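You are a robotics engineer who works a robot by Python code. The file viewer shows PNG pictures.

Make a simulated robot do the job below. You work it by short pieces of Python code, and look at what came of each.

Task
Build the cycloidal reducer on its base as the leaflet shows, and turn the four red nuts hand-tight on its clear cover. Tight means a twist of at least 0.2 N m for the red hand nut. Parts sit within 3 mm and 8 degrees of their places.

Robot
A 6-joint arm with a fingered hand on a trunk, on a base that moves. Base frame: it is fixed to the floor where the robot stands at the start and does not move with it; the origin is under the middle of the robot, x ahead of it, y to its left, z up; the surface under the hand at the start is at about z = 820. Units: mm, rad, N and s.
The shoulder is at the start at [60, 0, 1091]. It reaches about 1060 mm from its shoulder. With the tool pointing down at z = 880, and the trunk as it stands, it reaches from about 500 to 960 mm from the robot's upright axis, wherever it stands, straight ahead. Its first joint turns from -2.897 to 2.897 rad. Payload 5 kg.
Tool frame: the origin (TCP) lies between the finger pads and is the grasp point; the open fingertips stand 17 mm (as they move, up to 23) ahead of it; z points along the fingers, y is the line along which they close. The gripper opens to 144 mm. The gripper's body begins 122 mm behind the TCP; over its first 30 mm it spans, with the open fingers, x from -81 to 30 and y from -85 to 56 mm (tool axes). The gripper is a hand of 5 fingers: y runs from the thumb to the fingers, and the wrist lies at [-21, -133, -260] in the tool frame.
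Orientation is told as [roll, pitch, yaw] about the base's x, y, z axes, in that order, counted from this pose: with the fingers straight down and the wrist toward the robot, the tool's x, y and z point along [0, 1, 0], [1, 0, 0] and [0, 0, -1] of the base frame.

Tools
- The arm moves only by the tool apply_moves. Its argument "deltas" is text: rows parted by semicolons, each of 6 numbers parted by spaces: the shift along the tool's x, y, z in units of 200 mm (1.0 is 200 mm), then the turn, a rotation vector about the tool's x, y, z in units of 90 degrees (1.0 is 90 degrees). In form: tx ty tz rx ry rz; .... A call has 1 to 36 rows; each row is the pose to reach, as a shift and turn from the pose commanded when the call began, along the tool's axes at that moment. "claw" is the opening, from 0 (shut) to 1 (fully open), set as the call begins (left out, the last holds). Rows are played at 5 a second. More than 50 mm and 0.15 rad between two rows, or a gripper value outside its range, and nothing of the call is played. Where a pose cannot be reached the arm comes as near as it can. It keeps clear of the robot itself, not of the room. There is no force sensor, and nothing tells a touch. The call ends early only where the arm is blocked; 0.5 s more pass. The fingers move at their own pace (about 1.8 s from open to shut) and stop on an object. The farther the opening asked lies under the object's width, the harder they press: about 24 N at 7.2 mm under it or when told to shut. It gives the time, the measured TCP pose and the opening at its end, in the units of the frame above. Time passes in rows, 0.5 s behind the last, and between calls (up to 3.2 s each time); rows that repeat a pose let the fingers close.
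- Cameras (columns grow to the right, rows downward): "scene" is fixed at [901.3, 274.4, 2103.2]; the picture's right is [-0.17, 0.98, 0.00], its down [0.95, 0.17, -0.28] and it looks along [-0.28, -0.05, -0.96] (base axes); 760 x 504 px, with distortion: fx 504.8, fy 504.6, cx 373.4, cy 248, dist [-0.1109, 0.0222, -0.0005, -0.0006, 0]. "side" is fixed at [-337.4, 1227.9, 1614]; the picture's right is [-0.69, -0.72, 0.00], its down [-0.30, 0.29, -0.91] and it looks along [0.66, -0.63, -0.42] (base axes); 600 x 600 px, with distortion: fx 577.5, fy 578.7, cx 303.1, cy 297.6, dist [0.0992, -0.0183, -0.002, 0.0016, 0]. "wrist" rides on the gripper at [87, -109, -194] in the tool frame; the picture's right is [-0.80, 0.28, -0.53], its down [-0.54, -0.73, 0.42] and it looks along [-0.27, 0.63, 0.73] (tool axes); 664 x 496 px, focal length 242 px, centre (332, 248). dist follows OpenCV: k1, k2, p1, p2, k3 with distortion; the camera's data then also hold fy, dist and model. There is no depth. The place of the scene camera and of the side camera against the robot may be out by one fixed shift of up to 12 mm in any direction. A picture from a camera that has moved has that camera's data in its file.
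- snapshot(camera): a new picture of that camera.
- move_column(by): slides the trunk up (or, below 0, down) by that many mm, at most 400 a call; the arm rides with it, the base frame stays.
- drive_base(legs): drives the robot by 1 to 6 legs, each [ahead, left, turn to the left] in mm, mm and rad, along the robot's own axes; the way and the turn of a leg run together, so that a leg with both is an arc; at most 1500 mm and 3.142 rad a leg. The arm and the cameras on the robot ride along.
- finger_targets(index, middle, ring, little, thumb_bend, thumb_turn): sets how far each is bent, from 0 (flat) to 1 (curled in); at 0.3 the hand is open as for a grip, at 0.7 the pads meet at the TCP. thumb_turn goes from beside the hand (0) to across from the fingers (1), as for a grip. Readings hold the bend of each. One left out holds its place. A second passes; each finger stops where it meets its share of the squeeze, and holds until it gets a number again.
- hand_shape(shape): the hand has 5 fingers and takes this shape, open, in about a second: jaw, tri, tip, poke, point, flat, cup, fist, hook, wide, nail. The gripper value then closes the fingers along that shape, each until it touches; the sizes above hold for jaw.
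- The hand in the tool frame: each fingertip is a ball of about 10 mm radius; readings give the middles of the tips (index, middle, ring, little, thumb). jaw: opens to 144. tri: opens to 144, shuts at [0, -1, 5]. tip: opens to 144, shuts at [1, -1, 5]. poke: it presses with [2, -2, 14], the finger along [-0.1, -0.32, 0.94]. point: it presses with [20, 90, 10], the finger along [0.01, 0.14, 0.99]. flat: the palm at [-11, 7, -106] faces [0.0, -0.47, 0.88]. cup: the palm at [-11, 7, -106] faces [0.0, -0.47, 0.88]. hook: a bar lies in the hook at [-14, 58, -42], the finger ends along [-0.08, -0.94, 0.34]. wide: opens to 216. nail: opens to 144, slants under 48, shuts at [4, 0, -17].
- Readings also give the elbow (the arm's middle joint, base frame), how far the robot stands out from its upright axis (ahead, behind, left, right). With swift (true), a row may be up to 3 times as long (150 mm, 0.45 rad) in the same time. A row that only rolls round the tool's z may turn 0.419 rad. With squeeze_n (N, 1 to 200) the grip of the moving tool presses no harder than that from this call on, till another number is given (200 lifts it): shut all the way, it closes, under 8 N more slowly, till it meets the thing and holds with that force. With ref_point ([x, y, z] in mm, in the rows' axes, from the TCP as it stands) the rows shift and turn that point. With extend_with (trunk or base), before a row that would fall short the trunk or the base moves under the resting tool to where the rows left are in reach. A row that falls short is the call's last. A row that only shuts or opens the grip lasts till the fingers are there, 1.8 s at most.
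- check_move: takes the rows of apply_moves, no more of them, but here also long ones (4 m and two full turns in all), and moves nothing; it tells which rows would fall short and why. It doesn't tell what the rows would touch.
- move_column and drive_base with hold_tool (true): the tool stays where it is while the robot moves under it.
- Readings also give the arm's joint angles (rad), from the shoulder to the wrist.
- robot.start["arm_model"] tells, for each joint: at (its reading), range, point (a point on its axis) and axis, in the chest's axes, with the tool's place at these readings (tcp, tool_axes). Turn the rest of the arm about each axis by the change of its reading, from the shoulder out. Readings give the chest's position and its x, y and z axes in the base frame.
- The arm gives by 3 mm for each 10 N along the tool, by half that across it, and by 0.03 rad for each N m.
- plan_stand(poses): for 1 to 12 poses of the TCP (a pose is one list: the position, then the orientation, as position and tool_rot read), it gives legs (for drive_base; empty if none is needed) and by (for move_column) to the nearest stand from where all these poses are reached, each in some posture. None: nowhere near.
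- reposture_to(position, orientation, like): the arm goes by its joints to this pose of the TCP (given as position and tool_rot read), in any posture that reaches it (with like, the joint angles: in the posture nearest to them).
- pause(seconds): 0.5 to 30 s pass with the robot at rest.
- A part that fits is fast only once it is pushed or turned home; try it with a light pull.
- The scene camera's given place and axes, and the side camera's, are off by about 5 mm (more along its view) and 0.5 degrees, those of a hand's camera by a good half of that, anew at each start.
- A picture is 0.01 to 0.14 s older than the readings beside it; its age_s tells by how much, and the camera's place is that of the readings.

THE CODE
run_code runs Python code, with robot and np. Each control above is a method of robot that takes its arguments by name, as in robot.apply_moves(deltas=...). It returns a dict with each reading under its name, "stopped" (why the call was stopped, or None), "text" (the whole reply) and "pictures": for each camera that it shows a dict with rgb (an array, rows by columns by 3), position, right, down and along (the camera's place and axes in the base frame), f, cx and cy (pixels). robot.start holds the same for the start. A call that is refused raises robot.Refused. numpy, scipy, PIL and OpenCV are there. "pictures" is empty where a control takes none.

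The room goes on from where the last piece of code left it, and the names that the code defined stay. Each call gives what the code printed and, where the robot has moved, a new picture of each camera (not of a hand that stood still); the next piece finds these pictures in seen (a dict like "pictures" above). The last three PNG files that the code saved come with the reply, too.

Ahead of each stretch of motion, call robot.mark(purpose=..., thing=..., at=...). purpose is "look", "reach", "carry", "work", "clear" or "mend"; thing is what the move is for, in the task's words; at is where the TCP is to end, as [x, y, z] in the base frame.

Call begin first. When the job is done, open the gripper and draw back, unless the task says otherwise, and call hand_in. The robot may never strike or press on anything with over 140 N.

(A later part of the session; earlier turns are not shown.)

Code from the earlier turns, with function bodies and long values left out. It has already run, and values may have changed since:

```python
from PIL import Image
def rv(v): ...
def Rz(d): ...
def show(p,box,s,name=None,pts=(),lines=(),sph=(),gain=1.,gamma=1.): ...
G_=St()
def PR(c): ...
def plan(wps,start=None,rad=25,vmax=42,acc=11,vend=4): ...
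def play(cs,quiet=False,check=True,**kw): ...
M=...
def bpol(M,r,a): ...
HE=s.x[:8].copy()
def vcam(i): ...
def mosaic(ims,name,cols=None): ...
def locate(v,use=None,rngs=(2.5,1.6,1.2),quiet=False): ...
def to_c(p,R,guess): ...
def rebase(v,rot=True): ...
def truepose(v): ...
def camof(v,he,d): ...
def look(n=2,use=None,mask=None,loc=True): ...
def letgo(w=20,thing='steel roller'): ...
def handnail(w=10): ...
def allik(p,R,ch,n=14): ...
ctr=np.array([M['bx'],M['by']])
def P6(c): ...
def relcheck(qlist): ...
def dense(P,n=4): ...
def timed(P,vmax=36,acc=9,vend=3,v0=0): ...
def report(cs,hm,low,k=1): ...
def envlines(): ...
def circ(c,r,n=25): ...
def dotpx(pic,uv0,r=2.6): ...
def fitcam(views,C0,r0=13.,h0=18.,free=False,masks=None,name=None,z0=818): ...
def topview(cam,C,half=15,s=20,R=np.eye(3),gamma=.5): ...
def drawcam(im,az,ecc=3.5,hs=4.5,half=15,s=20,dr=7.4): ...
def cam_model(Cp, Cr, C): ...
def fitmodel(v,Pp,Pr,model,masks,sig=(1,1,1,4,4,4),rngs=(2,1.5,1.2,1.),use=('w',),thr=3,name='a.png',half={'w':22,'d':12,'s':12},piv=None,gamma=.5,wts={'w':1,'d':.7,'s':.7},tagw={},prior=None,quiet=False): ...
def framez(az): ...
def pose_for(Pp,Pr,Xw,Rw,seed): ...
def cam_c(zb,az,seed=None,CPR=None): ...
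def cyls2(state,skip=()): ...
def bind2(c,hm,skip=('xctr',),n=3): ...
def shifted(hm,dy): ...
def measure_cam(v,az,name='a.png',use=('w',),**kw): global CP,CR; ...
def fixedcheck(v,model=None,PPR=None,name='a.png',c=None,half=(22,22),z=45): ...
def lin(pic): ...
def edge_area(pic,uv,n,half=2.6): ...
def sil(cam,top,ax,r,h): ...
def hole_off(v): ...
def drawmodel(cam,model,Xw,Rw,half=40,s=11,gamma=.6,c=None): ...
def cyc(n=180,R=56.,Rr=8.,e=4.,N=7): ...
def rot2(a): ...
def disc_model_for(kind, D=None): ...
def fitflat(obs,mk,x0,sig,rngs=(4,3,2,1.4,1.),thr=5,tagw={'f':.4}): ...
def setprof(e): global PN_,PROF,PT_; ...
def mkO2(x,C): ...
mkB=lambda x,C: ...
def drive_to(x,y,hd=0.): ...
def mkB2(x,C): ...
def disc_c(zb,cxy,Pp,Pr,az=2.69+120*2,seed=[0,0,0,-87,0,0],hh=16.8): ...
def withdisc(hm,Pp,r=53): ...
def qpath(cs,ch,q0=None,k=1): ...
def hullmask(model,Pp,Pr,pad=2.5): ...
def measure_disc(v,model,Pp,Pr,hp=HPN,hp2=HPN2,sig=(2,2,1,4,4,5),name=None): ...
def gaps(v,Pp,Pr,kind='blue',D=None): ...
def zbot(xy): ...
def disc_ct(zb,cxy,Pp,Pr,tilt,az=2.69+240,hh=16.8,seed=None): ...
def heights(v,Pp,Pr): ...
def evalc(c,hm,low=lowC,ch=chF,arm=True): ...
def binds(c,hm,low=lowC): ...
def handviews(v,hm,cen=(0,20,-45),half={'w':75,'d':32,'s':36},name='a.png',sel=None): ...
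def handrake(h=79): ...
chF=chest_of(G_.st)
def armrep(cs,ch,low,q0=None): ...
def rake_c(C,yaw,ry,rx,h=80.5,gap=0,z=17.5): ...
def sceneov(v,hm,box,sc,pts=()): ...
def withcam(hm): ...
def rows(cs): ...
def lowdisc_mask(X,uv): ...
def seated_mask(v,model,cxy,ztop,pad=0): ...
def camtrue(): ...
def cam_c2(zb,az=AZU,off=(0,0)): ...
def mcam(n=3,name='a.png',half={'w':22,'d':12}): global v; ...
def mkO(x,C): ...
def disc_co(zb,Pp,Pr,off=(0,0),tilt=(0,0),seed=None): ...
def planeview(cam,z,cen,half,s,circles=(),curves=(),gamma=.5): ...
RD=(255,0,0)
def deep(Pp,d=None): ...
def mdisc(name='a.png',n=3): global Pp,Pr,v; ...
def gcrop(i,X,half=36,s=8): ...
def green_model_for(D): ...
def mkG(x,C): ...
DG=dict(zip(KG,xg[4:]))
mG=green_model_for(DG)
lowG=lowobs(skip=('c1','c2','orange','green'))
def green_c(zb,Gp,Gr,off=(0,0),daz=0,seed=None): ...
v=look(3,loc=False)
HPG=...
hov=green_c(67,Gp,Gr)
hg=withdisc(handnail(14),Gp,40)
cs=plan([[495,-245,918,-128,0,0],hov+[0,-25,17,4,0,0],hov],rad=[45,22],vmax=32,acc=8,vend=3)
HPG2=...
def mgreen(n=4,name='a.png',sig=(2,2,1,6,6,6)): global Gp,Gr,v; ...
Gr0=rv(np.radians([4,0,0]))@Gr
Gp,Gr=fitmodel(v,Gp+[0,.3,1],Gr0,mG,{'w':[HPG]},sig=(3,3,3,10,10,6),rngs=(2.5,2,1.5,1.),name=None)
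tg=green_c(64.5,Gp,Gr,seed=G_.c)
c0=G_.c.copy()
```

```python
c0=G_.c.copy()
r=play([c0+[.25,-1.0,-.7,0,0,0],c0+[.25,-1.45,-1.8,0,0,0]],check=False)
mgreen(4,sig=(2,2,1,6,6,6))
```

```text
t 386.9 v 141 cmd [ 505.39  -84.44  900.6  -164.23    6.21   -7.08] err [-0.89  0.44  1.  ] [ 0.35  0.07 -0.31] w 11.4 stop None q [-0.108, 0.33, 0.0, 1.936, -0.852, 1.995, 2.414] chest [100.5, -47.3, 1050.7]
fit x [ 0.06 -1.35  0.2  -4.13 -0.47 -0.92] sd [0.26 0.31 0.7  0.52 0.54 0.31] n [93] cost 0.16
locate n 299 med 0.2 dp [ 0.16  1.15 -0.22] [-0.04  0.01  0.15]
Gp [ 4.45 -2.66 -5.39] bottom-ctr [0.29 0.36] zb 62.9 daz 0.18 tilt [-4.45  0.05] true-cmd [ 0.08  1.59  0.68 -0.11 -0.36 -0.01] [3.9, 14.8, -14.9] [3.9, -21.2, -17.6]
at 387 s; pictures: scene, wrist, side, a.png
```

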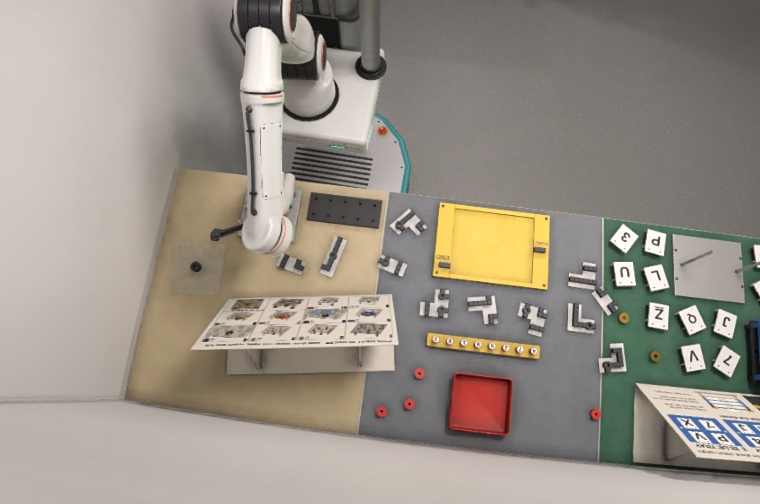

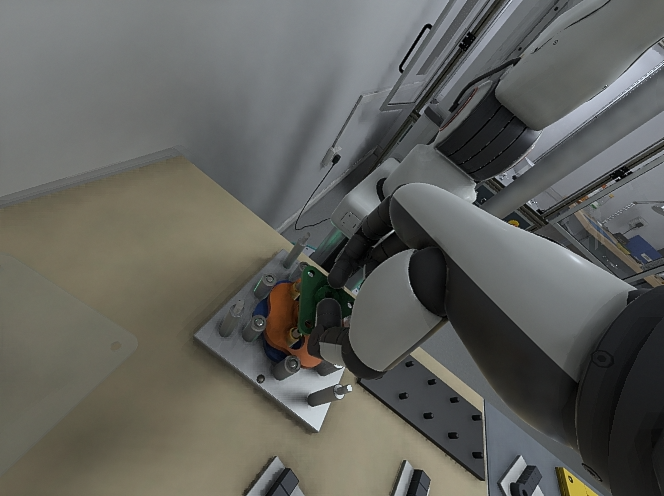

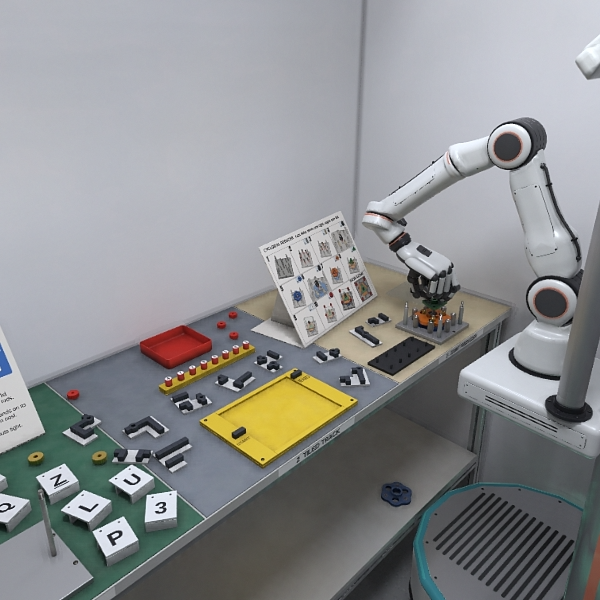

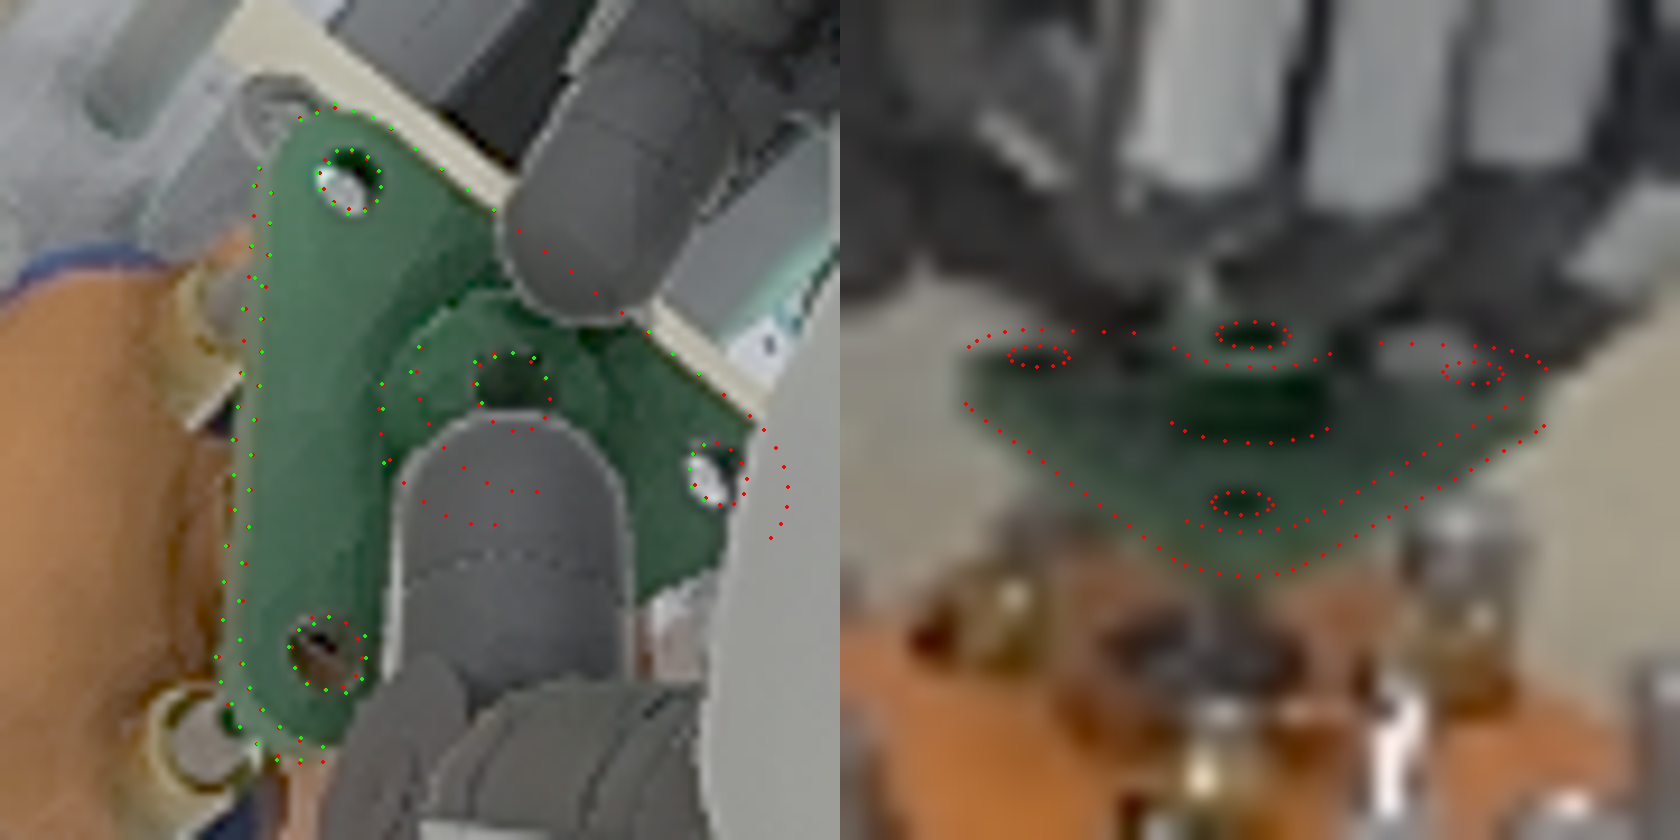

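```python
c0=G_.c.copy()
r=play([c0+[-.1,-.3,-dz,0,0,0] for dz in (.7,2,3.5,5.2,7)],check=False)
mgreen(4,sig=(2,2,2,8,8,6))
```

```text
t 388.8 v 142 cmd [ 505.29  -84.74  893.6  -164.23    6.21   -7.08] err [-1.59 -0.16 -0.6 ] [ 0.35  0.07 -0.26] w 11.4 stop None q [-0.105, 0.342, 0.0, 1.941, -0.84, 1.97, 2.428] chest [100.6, -47.3, 1050.7]
fit x [-0.06 -0.13  0.09 -0.03 -0.05 -0.24] sd [0.32 0.37 0.86 0.61 0.51 0.33] n [92] cost 0.12
locate n 283 med 0.18 dp [0.72 1.05 0.11] [-0.    0.02  0.14]
Gp [ 4.39 -2.78 -5.3 ] bottom-ctr [ 0.17 -0.66] zb 55.1 daz 0.45 tilt [-4.53  0.14] true-cmd [-0.02  0.77  0.01 -0.07 -0.4  -0.01] [3.9, 14.8, -14.9] [3.9, -21.2, -17.6]
at 389 s; pictures: scene, wrist, side, a.png
```

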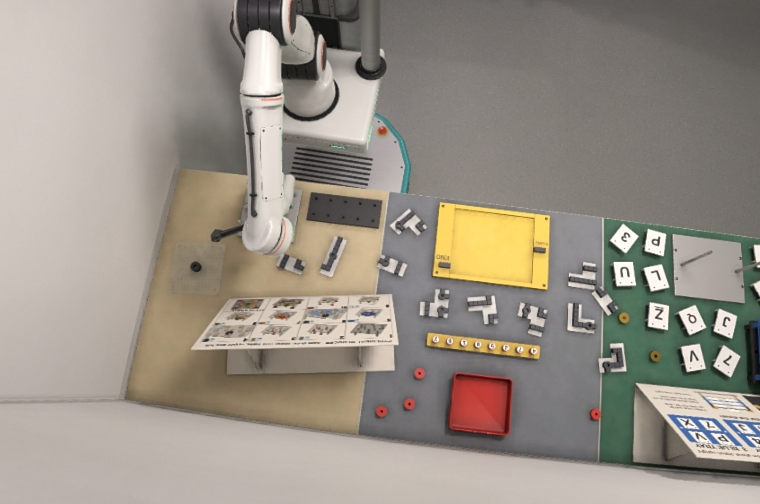

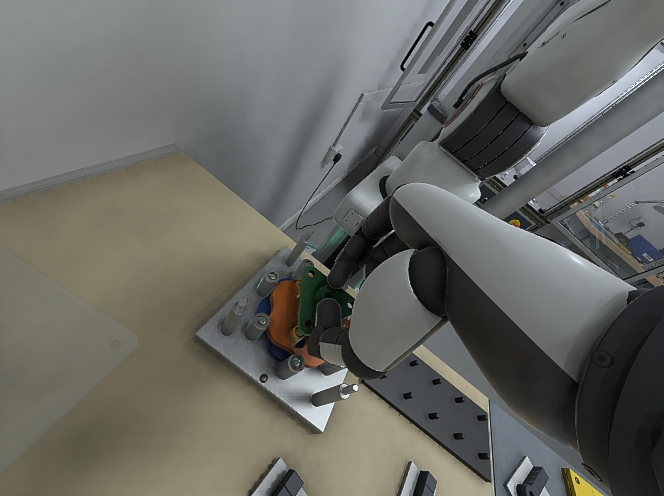

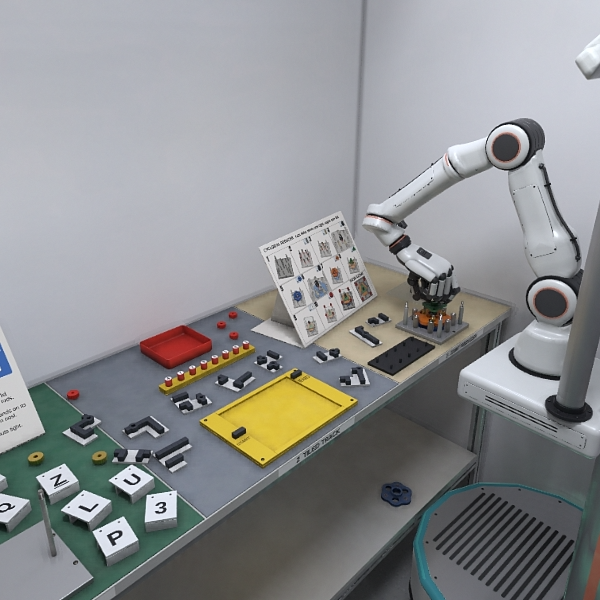

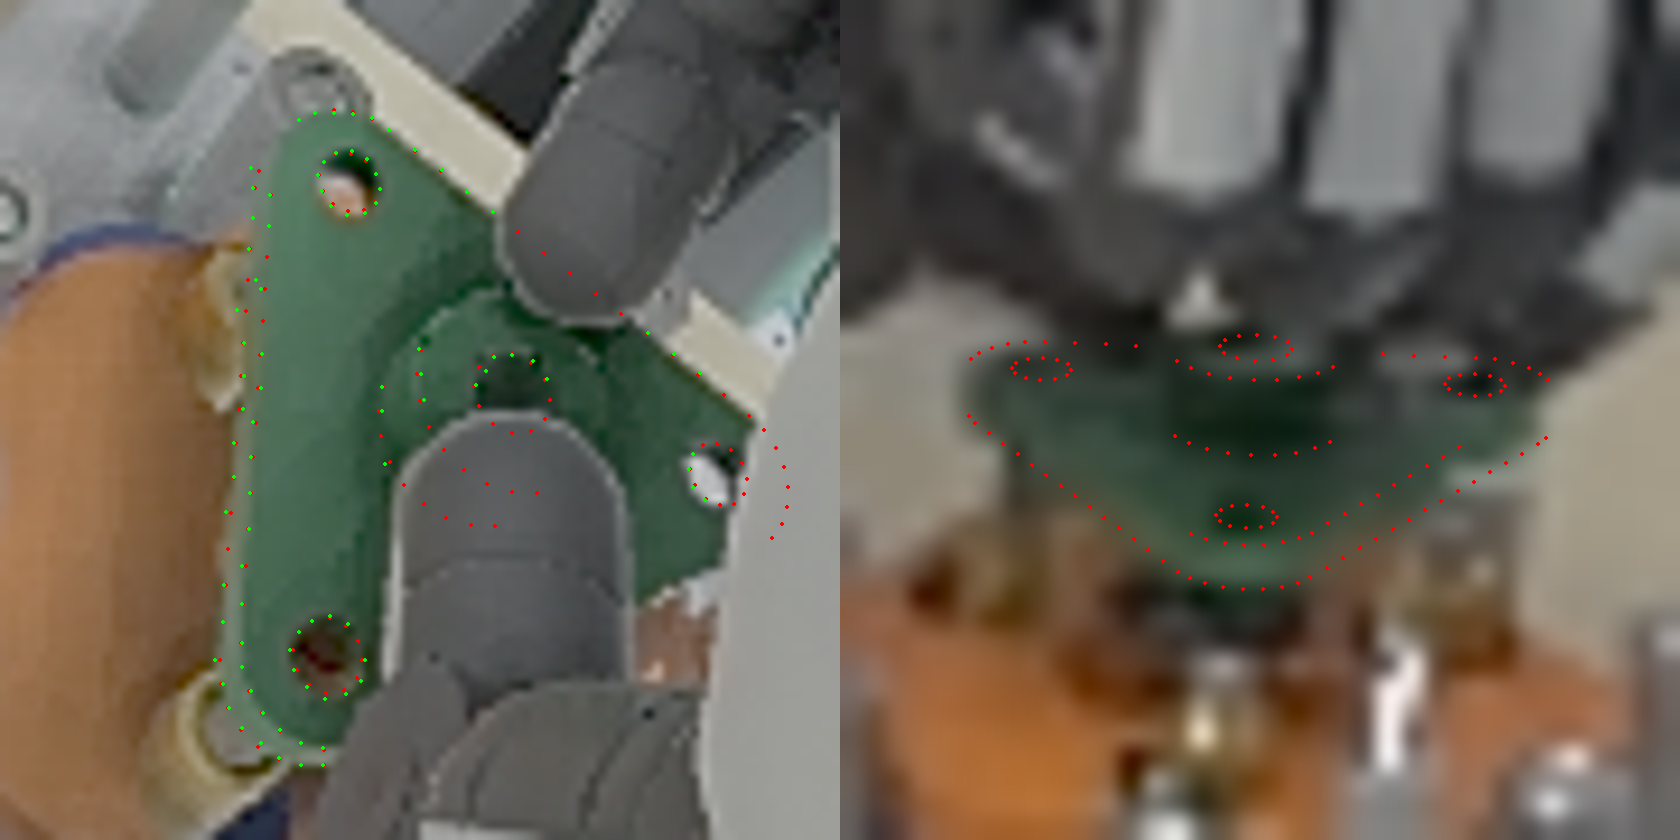

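```python
rebase(v,rot=True)
tg=green_c(44.5,Gp,Gr,seed=G_.c);c0=G_.c.copy();print(tg-c0)
cs=[]
for t,s in ((.1,.3),(.3,.65),(.55,.9),(.8,1),(1,1)):
    c=c0+(tg-c0)*s;c[2]=c0[2]+(tg[2]-c0[2])*t;cs.append(c)
r=play(cs,check=False)
mgreen(4,sig=(2,2,2,8,8,6))
planeview(camof(v,HE,v['dp']),M['bz']+42,ctr,48,10,[(*bpol(M,30,120*i),3.5,RD) for i in range(3)]).save('b.png')
```

```text
true-cmd [-0.02  0.77  0.01 -0.07 -0.4  -0.01]
[ -0.95   0.72 -10.93  -0.56   1.36   4.33]
t 390.1 v 143 cmd [ 504.31  -83.26  882.68 -164.85    7.17   -2.75] err [-1.81 -0.74  0.82] [-0.33  0.38 -0.21] w 11.5 stop None q [-0.113, 0.302, 0.0, 2.002, -0.782, 1.85, 2.529] chest [100.5, -47.3, 1050.7]
fit x [-0.1   0.09  1.37 -0.23  0.54 -1.56] sd [0.33 0.36 0.86 0.61 0.5  0.32] n [101] cost 0.16
locate n 282 med 0.19 dp [0.38 0.63 0.06] [-0.01  0.    0.13]
Gp [ 4.3  -2.7  -3.93] bottom-ctr [-0.76 -0.27] zb 44.3 daz 1.46 tilt [-0.68 -0.93] true-cmd [-0.47  0.07  1.14 -0.09  0.25 -0.48] [4.1, 14.7, -15.1] [3.9, -21.2, -17.6]
at 390 s; pictures: scene, wrist, side, a.png, b.png
```

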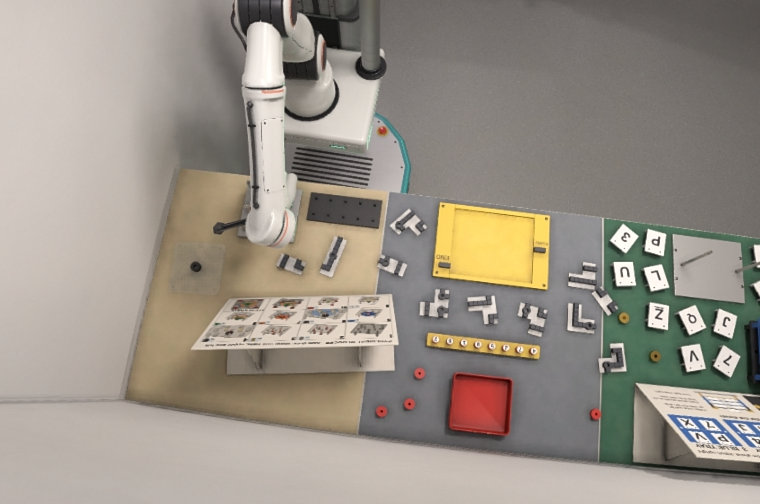

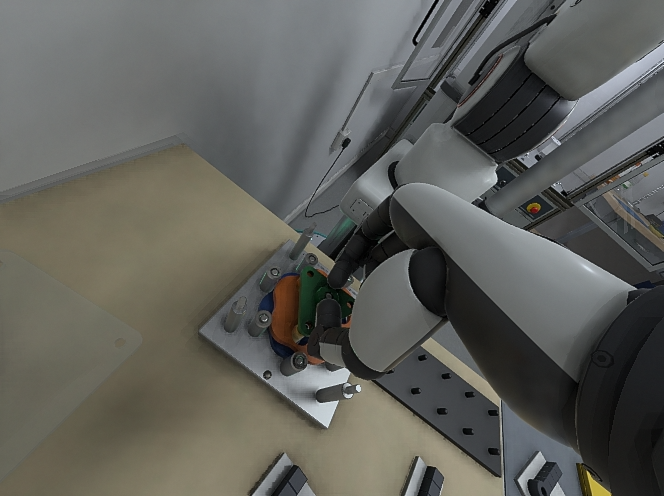

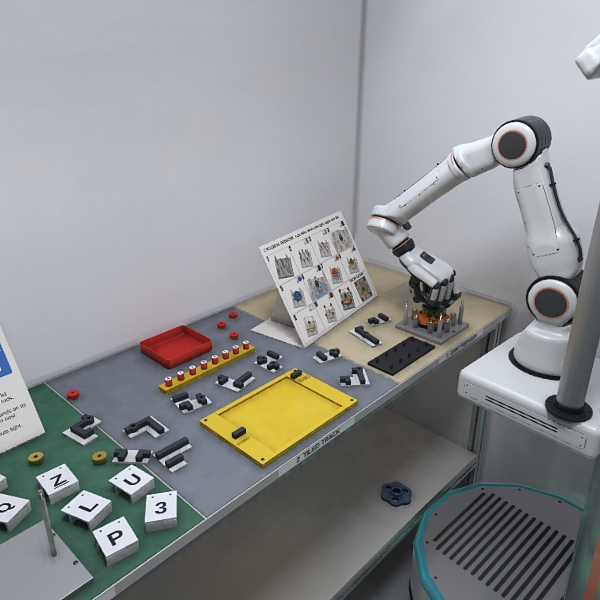

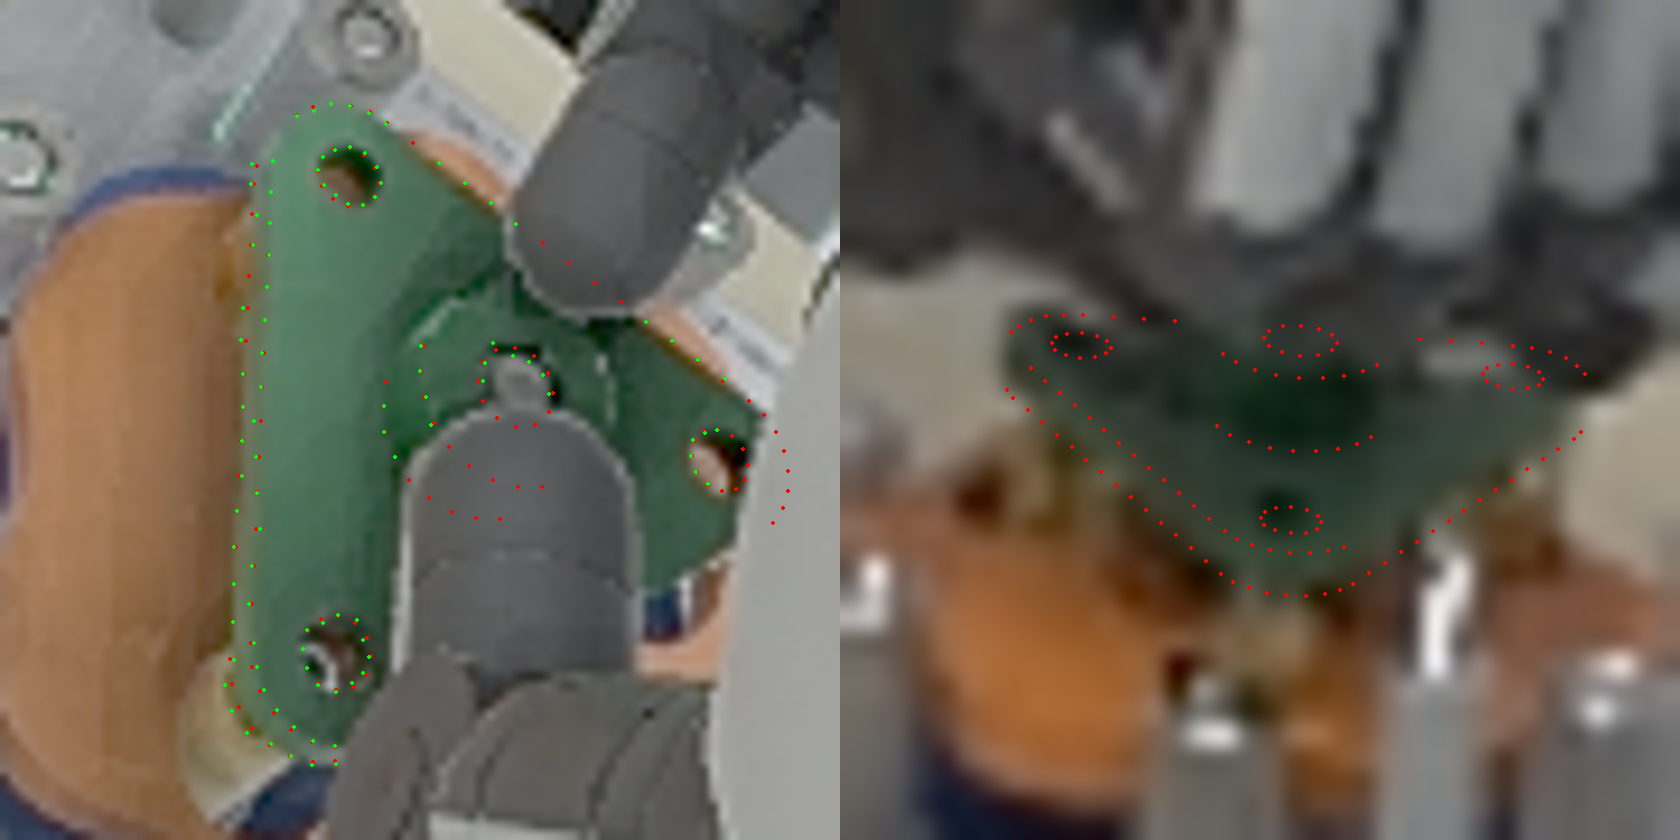

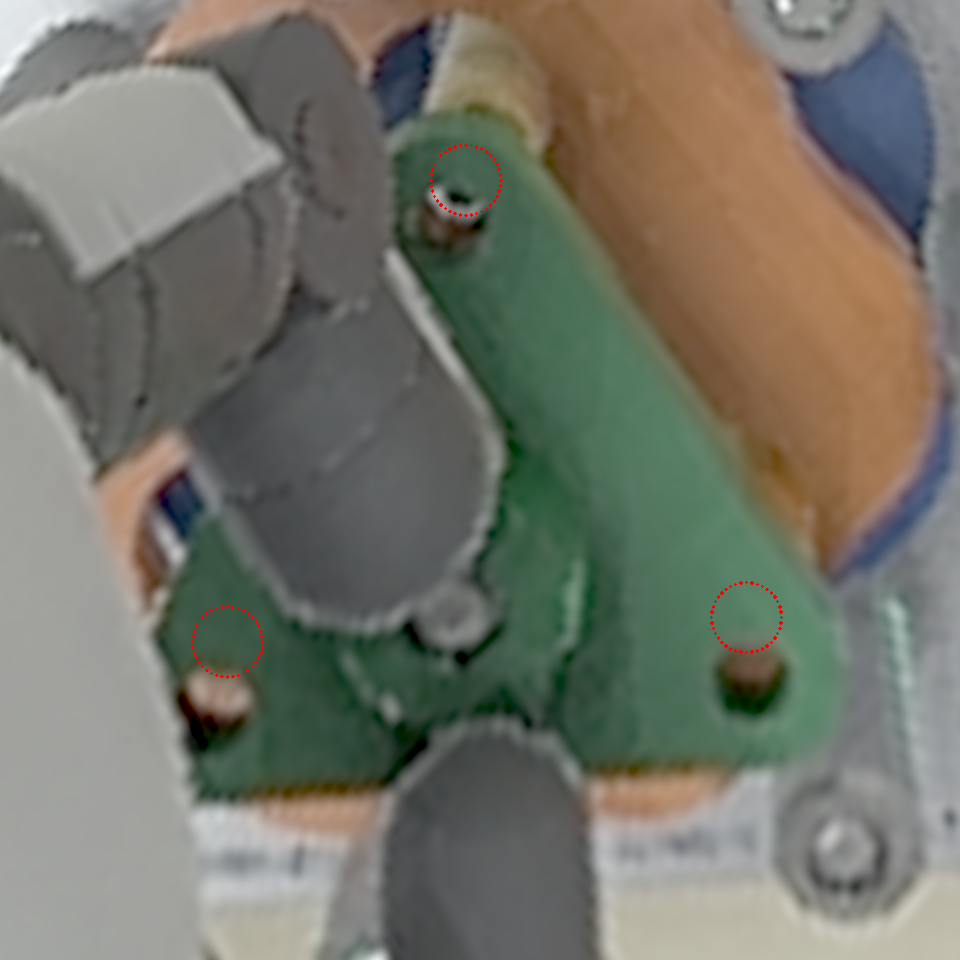

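```python
def about(c,X,dyaw=0,dz=0,dxy=(0,0)):
    c=np.array(c,float);o=np.r_[X[:2],c[2]];c[:3]=o+Rz(dyaw)@(c[:3]-o)+np.r_[dxy,dz];c[3]+=dyaw;return c
c0=G_.c.copy()
r=play([about(c0,ctr,-1.4*a,-dz,(.2,.15)) for a,dz in ((.6,.5),(1,1.5),(1,3),(1,4.6),(1,6.5))],check=False)
mgreen(4,sig=(2,2,2,8,8,6))
```

```text
t 391.6 v 144 cmd [ 504.58  -83.01  876.18 -166.25    7.17   -2.75] err [-2.48 -0.09  0.72] [-0.26  0.11 -0.07] w 11.3 stop None q [-0.108, 0.312, 0.0, 2.002, -0.763, 1.829, 2.555] chest [100.5, -47.3, 1050.7]
fit x [ 0.9  -0.4  -2.24  2.67 -2.43  0.85] sd [0.35 0.41 0.95 0.63 0.54 0.38] n [86] cost 0.2
locate n 273 med 0.2 dp [0.49 0.25 0.16] [-0.04  0.01  0.13]
Gp [ 5.19 -3.1  -6.16] bottom-ctr [0.83 0.41] zb 40.3 daz -0.48 tilt [1.76 2.06] true-cmd [-0.38  0.23  1.32  0.02  0.33 -0.16] [5.0, 14.1, -15.4] [3.9, -21.2, -17.6]
at 392 s; pictures: scene, wrist, side, a.png
```

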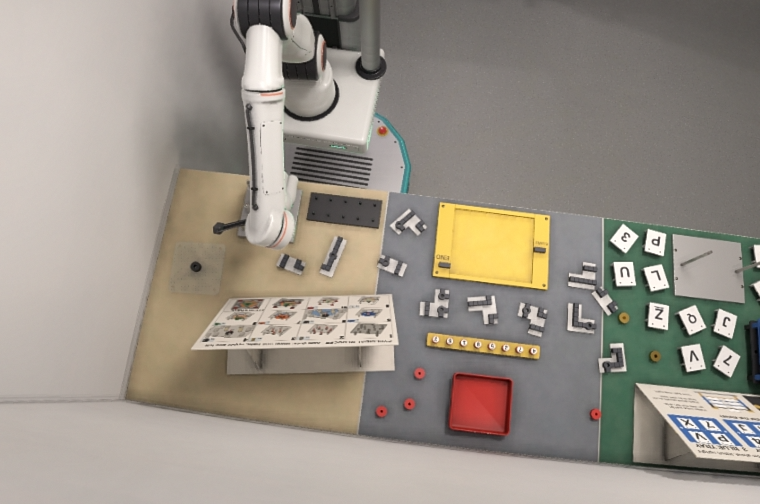

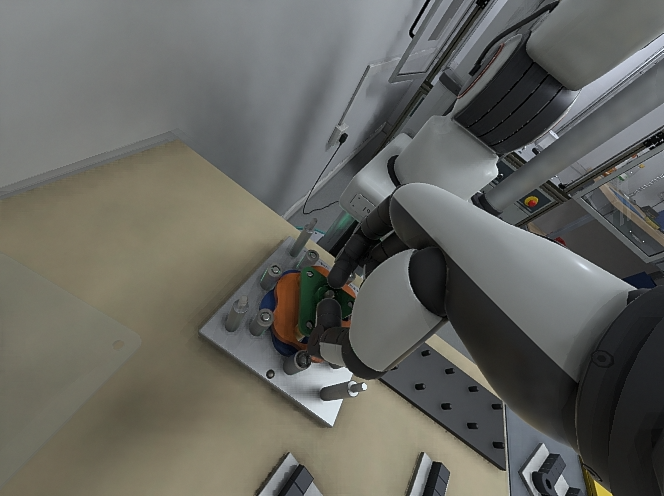

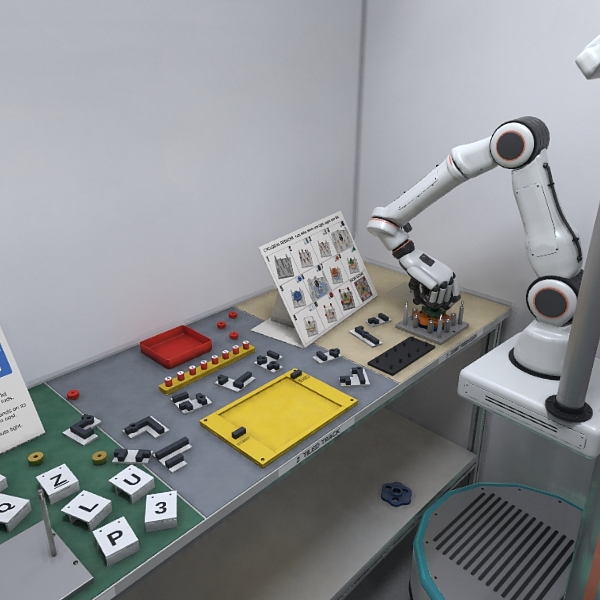

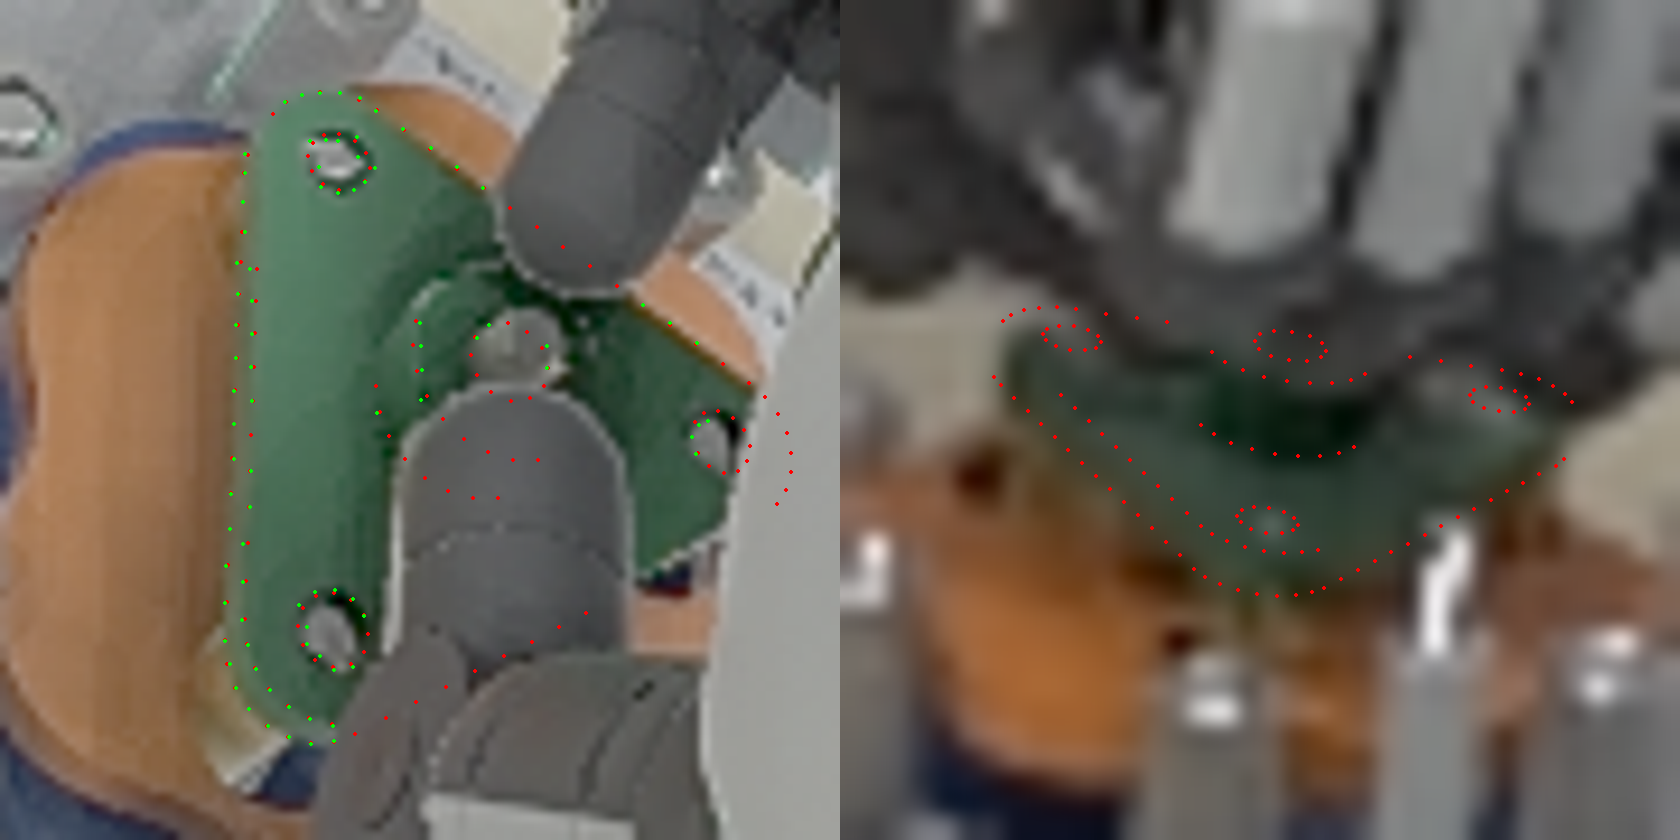

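```python
c0=G_.c.copy()
r=play([c0+[0,0,-dz,0,0,0] for dz in (1.5,3,4.2)],check=False)
letgo(22,'green carrier')
mgreen(4,sig=(2,2,2,8,8,6))
```

```text
t 392.6 v 145 cmd [ 504.58  -83.01  871.98 -166.25    7.17   -2.75] err [-1.78 -0.69  2.52] [-0.3   0.04 -0.06] w 11.1 stop None q [-0.108, 0.318, 0.0, 2.004, -0.757, 1.82, 2.56] chest [100.4, -47.3, 1050.8]
t 394.1 v 145 cmd [ 504.58  -83.01  871.98 -166.25    7.17   -2.75] err [-2.18 -0.19  1.62] [-0.3   0.04 -0.01] w 22.7 stop None q [-0.108, 0.321, 0.0, 2.005, -0.756, 1.815, 2.562] chest [100.4, -47.3, 1050.7]
fit x [-0.02  0.52 -0.02 -2.65  1.12 -1.  ] sd [0.37 0.39 0.93 0.63 0.67 0.39] n [90] cost 0.14
locate n 270 med 0.2 dp [ 0.67  1.06 -0.16] [-0.05  0.01  0.1 ]
Gp [ 5.17 -2.58 -6.18] bottom-ctr [-0.41 -0.06] zb 36.0 daz 0.32 tilt [-0.69  0.36] true-cmd [-0.45  0.32  1.17  0.09  0.33 -0.17] [3.4, 22.0, -15.9] [3.2, -23.2, -17.4]
at 394 s; pictures: scene, wrist, side, a.png
```

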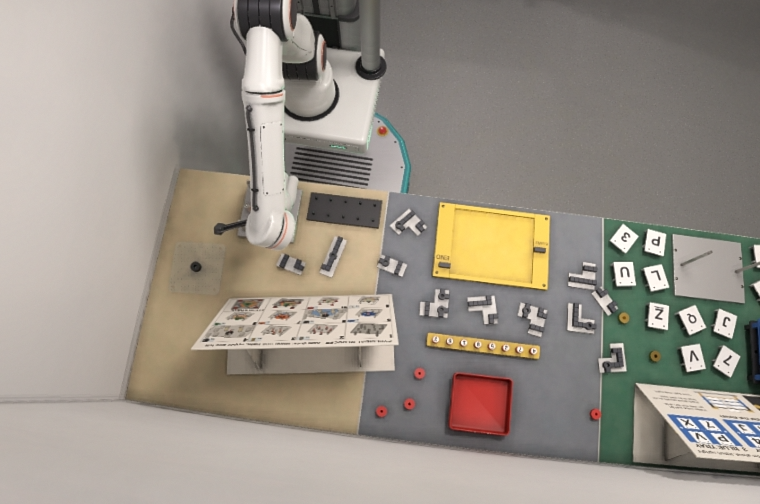

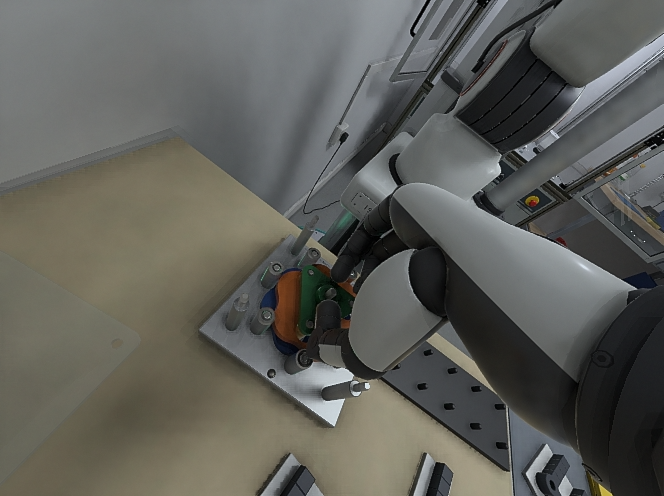

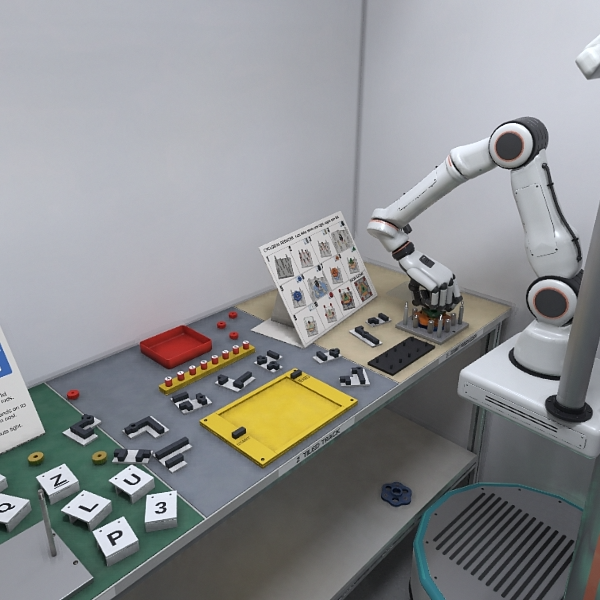

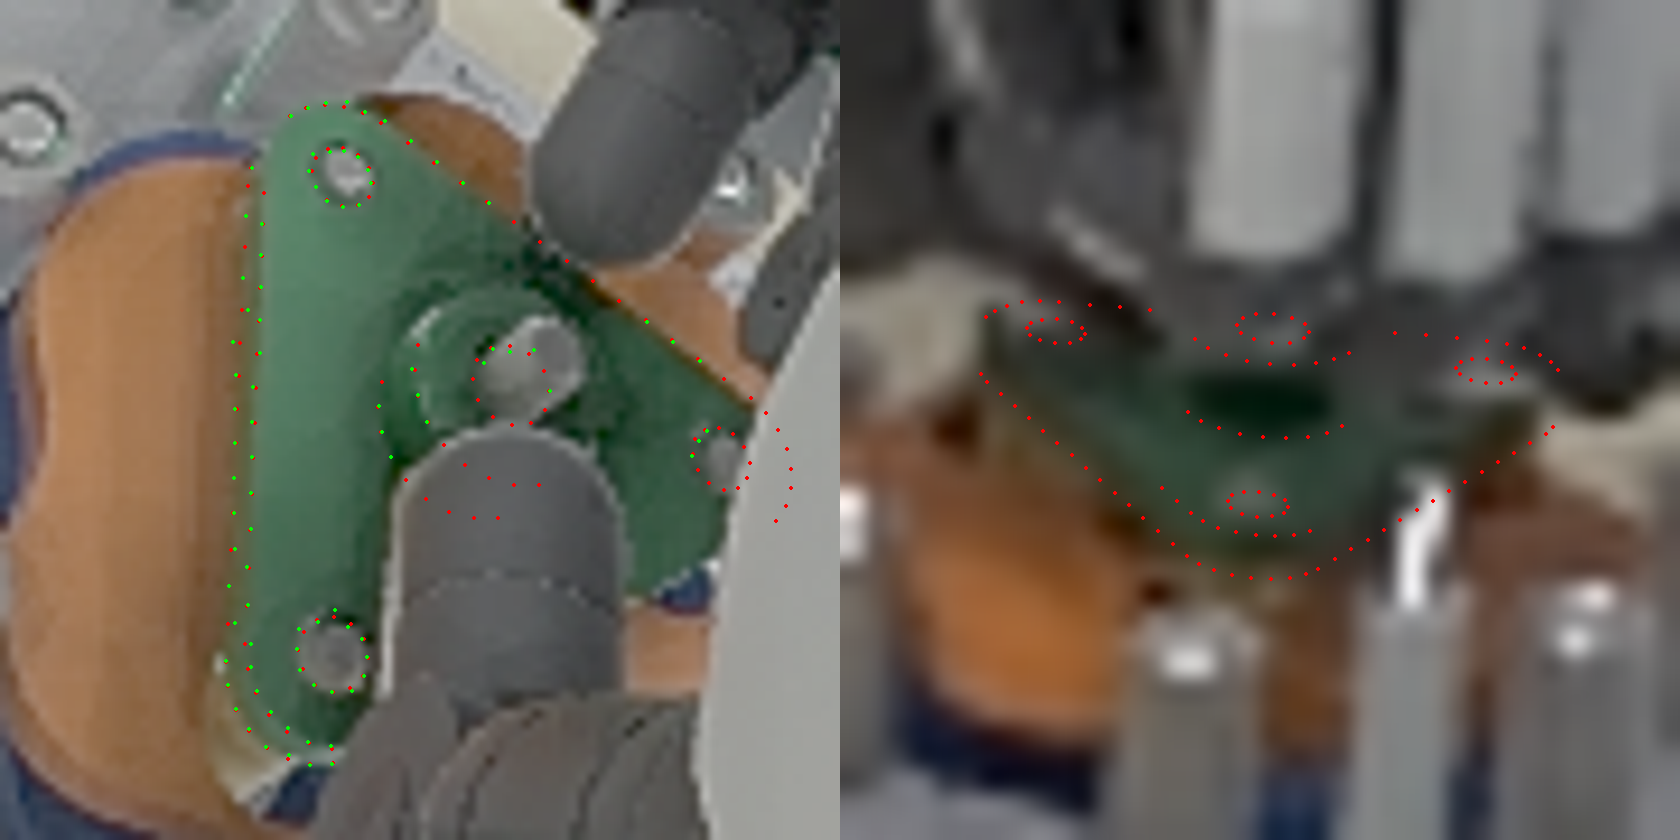

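```python
print([(i,vv['c'][:4].round().tolist()) for i,vv in enumerate(G_.views) if i>=136 and i<141])
for i in (137,138):
    G_.views[i]['mask']=[HPG2];locate(G_.views[i])
def enhance(im,lo=1,hi=99):
    a=np.array(im).astype(float);l,h=np.percentile(a,lo),np.percentile(a,hi);return Image.fromarray(np.clip((a-l)/(h-l)*255,0,255).astype(np.uint8))
mosaic([topview(vcam(i),[690,-245,822],half=100,s=4.5,gamma=1.) for i in (122,105)],'a.png')
mosaic([gcrop(122,[690,-245,827],30,10),gcrop(105,[690,-245,827],20,15),show(G_.views[138]['w'],(0,320,70,390),600/70,gamma=.55)],'b.png')
```

```text
[(136, [506.0, -80.0, 863.0, -154.0]), (137, [493.0, -254.0, 836.0, -125.0]), (138, [493.0, -253.0, 853.0, -125.0]), (139, [505.0, -83.0, 905.0, -165.0]), (140, [505.0, -83.0, 905.0, -165.0])]
locate n 117 med 0.27 dp [-0.21 -0.83 -0.23] [-0.02  0.01 -0.09]
locate n 132 med 0.3 dp [ 0.24 -0.12 -0.18] [-0.02  0.02 -0.07]
at 394 s; pictures: a.png, b.png
```

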